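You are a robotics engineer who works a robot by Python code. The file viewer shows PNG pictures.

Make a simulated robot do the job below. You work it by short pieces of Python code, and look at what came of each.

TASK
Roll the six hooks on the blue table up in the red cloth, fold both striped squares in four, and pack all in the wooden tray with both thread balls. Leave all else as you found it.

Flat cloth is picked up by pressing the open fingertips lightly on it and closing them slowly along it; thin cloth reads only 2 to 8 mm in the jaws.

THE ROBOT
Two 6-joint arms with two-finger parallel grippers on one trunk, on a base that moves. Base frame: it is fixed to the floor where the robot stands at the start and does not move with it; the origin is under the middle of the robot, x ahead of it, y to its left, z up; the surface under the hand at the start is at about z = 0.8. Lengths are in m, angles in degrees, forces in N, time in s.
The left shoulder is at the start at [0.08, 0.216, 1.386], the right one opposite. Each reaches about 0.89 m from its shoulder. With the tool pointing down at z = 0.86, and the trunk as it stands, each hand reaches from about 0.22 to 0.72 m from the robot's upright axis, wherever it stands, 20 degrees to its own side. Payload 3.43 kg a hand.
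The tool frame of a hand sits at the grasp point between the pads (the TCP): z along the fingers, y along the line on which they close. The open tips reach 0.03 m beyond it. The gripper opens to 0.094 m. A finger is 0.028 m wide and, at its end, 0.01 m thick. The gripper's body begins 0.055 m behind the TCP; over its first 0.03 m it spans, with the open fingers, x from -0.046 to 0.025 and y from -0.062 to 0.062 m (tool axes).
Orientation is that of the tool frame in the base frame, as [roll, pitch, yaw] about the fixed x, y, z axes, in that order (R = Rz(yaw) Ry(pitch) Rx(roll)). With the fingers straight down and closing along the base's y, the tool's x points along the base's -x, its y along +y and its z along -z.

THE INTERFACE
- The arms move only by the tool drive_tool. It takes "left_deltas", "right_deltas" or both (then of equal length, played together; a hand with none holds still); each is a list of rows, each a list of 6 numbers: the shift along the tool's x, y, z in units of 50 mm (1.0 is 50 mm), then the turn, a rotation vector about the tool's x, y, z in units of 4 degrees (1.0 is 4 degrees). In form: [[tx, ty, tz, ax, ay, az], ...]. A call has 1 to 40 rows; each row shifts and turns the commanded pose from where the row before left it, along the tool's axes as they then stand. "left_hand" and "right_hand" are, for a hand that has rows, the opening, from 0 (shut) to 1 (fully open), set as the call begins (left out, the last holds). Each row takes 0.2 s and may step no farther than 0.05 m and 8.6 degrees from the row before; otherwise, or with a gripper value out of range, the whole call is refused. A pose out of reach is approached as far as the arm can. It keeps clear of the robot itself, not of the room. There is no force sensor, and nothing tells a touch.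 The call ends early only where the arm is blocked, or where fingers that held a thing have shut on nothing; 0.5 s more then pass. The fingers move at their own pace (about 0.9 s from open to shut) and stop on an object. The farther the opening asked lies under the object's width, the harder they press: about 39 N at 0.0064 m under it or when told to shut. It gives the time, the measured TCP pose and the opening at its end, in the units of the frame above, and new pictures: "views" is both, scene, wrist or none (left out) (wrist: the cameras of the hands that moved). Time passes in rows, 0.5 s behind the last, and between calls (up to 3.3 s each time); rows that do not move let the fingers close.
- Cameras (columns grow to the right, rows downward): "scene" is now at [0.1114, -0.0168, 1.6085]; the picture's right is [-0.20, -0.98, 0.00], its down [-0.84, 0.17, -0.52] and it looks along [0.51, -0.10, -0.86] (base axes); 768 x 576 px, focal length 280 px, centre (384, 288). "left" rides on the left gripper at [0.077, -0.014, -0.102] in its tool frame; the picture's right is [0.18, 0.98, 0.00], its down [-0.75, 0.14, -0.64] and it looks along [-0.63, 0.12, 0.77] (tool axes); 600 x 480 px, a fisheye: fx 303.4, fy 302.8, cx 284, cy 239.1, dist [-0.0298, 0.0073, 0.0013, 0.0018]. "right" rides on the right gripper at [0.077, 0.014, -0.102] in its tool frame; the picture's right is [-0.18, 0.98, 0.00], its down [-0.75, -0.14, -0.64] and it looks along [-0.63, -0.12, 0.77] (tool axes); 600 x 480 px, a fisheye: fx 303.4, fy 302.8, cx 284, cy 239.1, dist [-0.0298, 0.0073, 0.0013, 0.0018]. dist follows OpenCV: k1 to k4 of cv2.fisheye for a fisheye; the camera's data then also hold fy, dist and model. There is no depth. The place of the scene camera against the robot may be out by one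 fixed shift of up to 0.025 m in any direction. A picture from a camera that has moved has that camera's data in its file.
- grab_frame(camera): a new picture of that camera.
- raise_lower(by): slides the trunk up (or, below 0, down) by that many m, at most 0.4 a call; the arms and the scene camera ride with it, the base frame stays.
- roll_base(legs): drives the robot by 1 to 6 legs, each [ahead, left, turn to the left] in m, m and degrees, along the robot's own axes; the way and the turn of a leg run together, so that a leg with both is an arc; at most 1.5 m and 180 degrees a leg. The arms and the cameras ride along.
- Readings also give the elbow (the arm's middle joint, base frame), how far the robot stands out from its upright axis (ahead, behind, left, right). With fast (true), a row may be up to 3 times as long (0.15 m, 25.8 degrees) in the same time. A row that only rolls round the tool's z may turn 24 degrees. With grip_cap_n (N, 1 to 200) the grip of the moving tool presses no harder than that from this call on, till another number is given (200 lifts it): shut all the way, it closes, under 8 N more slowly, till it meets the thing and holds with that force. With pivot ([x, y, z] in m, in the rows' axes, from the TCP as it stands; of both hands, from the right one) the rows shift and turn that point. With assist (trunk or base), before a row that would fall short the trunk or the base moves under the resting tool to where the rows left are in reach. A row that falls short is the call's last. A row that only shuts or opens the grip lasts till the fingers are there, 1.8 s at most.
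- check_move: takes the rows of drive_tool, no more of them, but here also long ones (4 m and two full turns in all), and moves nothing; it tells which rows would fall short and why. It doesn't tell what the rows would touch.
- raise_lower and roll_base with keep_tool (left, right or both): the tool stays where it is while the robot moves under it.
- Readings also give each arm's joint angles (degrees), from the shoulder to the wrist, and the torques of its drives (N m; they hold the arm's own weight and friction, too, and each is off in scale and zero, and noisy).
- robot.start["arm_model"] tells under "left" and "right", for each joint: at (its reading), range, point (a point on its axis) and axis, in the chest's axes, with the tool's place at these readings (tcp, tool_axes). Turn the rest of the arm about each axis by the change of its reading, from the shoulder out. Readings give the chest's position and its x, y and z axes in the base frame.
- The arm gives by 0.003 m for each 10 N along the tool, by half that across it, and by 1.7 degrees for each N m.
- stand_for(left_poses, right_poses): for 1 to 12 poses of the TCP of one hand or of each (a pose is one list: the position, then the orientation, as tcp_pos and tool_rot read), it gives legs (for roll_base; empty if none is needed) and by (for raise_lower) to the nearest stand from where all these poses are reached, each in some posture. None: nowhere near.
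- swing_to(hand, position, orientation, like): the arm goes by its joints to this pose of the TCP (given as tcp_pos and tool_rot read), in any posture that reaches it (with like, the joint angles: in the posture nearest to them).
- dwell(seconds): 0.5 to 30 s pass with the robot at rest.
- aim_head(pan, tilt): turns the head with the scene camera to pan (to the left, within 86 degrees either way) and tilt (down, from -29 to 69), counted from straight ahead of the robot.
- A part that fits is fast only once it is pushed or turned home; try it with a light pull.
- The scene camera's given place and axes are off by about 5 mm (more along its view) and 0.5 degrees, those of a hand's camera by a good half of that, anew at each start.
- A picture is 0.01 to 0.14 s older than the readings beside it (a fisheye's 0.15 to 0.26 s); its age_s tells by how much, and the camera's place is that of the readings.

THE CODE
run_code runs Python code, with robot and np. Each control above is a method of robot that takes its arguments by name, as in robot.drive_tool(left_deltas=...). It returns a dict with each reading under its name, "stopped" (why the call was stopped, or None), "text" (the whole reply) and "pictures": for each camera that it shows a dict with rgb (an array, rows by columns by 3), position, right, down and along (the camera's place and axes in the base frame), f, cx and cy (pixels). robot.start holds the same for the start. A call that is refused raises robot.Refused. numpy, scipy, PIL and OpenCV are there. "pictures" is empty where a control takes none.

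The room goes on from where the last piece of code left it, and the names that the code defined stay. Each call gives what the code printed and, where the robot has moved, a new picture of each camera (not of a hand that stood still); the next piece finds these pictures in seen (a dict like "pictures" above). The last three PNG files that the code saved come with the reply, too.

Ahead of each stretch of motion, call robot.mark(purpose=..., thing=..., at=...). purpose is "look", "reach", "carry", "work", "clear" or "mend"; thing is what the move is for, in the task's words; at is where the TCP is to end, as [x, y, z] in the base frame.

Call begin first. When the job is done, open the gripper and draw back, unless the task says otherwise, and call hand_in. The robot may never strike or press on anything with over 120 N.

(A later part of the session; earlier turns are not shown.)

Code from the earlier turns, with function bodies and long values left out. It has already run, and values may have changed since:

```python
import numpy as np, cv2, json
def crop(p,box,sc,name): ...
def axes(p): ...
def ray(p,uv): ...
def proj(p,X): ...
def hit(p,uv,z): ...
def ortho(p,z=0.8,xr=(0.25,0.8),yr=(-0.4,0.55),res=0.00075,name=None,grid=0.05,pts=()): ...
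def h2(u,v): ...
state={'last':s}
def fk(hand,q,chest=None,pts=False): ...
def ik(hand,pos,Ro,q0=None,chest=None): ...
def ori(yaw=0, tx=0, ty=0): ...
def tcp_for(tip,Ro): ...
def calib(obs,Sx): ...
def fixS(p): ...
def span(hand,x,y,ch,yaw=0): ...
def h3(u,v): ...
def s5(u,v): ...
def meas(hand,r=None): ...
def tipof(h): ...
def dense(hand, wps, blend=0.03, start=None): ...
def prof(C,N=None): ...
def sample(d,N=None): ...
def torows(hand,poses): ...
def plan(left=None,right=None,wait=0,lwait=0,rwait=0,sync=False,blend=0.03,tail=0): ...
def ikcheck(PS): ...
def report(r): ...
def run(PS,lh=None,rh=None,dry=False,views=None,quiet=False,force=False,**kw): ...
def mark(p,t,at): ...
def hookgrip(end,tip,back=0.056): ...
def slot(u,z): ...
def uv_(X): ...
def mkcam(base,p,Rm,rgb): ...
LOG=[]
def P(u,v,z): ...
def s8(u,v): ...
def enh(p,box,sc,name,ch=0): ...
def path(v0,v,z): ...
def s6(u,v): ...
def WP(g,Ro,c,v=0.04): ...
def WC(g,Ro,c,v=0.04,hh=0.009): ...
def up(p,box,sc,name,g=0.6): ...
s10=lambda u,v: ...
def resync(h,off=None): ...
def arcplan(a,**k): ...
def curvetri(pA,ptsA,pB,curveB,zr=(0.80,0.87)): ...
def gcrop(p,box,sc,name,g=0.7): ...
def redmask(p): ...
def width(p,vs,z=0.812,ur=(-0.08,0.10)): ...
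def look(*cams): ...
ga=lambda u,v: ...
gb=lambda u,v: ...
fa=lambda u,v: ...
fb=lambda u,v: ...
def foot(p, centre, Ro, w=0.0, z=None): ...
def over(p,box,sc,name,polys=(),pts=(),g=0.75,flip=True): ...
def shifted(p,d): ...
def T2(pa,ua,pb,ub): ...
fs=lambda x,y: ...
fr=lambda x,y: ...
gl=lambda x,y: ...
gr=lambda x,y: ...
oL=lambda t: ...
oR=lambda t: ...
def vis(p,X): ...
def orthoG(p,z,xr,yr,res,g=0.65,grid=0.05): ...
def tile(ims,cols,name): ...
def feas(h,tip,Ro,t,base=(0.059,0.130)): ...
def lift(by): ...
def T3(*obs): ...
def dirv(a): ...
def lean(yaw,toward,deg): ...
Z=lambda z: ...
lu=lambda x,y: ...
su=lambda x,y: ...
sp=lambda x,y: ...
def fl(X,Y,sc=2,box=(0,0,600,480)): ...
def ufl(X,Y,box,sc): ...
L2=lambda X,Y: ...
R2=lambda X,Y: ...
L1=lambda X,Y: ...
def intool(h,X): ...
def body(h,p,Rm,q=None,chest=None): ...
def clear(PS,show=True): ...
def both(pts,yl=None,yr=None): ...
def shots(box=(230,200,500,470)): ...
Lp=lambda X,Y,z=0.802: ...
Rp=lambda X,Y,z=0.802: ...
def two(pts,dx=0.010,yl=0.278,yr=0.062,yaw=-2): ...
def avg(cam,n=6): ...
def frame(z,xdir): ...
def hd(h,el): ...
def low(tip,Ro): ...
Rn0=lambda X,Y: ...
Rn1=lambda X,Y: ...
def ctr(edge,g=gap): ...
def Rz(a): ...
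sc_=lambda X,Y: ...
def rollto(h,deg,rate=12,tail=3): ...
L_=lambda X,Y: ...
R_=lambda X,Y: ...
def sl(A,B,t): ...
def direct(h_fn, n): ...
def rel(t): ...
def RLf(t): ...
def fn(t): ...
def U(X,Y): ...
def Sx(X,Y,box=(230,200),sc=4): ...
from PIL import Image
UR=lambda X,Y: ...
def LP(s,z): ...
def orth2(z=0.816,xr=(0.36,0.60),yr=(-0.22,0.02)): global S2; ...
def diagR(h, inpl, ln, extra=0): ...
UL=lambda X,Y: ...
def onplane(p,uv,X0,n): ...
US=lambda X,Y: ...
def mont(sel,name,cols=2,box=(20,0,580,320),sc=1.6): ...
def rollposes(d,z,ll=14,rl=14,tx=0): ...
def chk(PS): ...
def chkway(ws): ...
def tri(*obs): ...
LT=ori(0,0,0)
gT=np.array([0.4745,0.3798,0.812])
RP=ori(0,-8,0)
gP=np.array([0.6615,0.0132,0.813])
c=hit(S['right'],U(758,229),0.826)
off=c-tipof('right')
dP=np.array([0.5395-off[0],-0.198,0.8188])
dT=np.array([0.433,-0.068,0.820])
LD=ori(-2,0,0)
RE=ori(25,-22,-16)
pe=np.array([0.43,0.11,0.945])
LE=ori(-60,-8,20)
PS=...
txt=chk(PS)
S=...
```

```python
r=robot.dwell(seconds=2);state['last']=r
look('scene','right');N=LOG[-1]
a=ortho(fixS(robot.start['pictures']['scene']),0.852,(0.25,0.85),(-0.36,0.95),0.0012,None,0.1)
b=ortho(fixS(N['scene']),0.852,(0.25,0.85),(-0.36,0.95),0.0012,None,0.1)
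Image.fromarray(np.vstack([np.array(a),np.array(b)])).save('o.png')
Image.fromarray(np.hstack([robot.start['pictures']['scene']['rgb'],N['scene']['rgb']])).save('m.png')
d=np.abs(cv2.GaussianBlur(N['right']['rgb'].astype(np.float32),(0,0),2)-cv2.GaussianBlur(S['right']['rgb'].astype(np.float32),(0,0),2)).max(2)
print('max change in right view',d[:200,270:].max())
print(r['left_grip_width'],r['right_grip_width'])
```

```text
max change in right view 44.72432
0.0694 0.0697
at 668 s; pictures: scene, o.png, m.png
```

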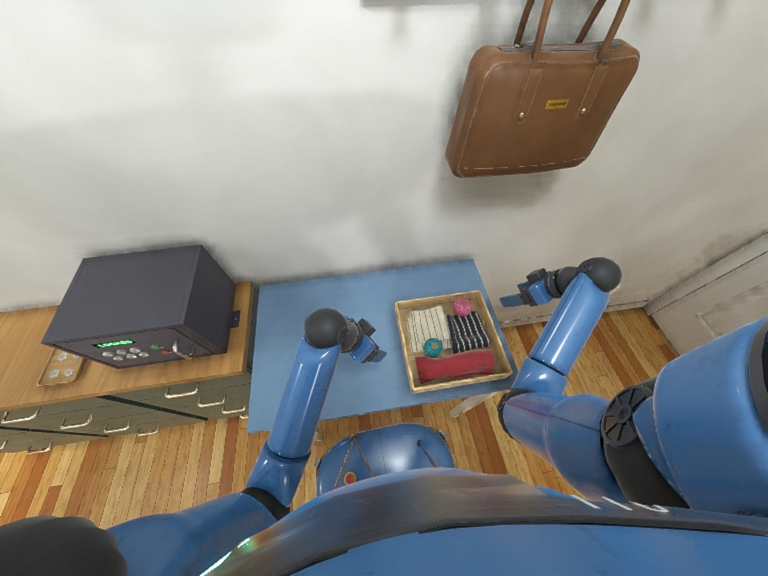

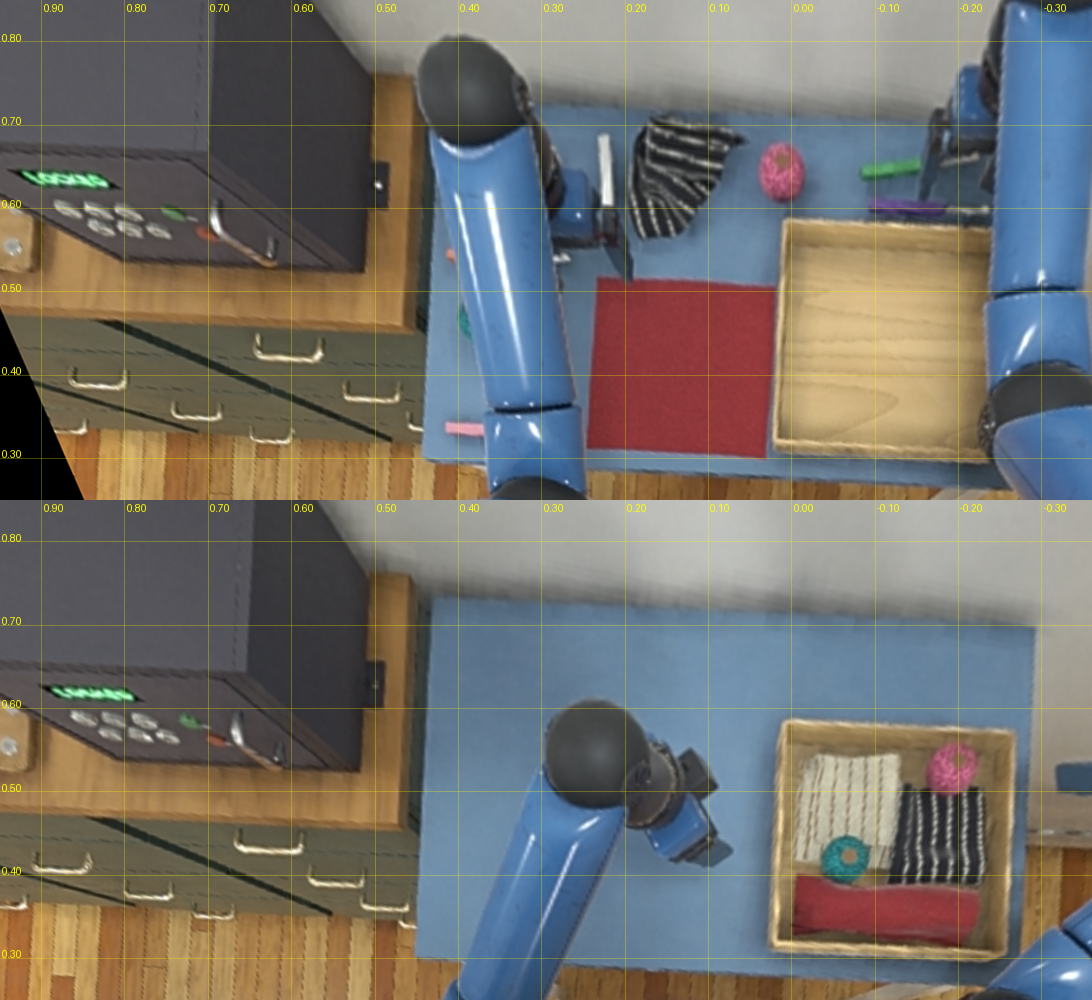

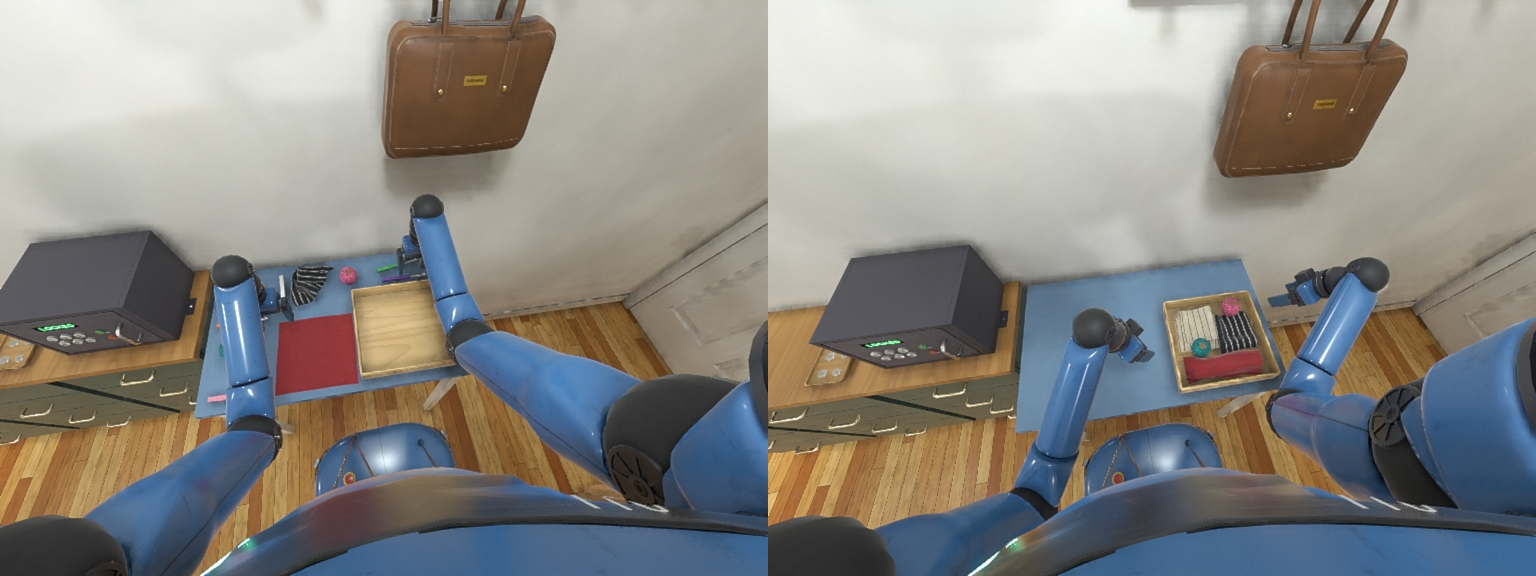

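```python
yy,xx=np.unravel_index(np.argmax(d[:200,270:]),d[:200,270:].shape);print(xx+270,yy)
f=lambda im:im[:300,250:][::-1,::-1]
dd=np.repeat(np.clip(d*5,0,255).astype(np.uint8)[...,None],3,2)
Image.fromarray(np.hstack([f(S['right']['rgb']),f(N['right']['rgb']),f(dd)])).resize((1890,540),Image.BICUBIC).save('z.png')
```

```text
350 24
at 668 s; pictures: z.png
```

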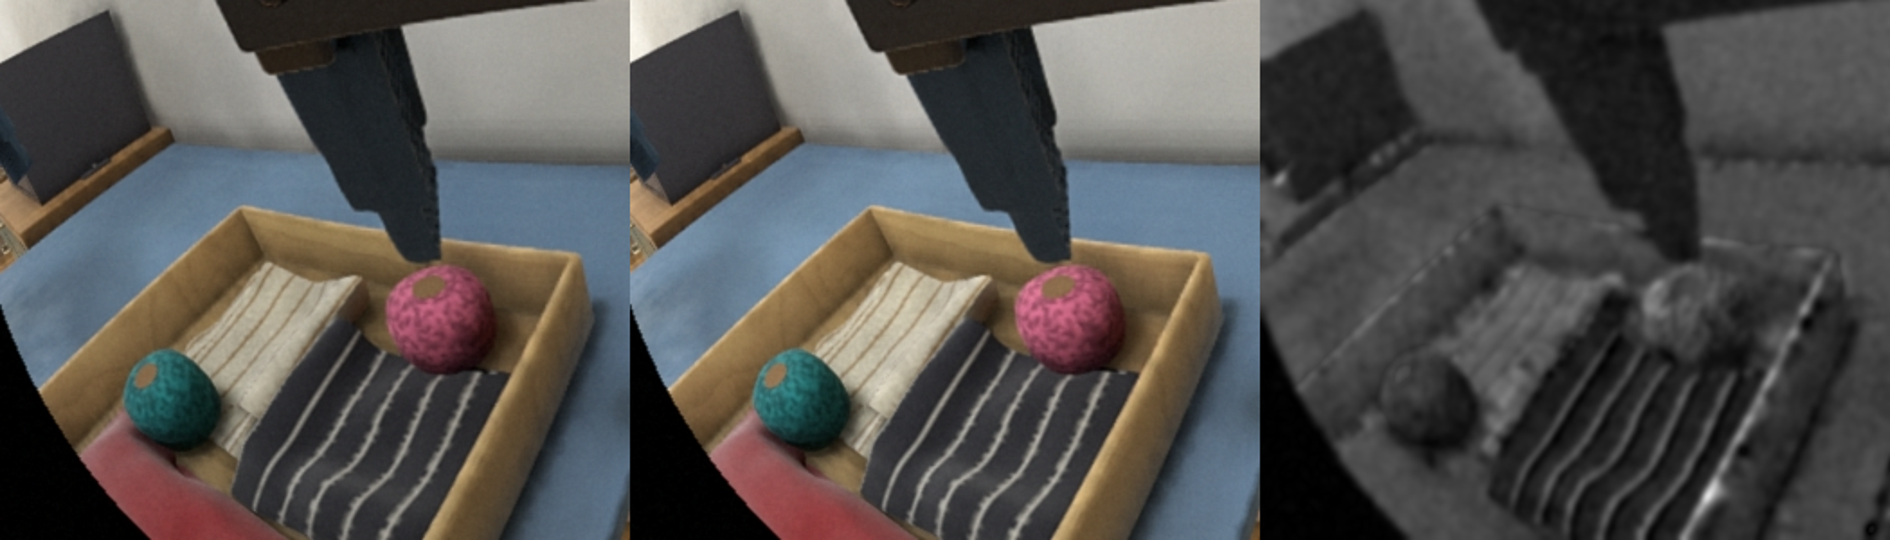

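Request:
hand_in()

```text
Handed in.
```

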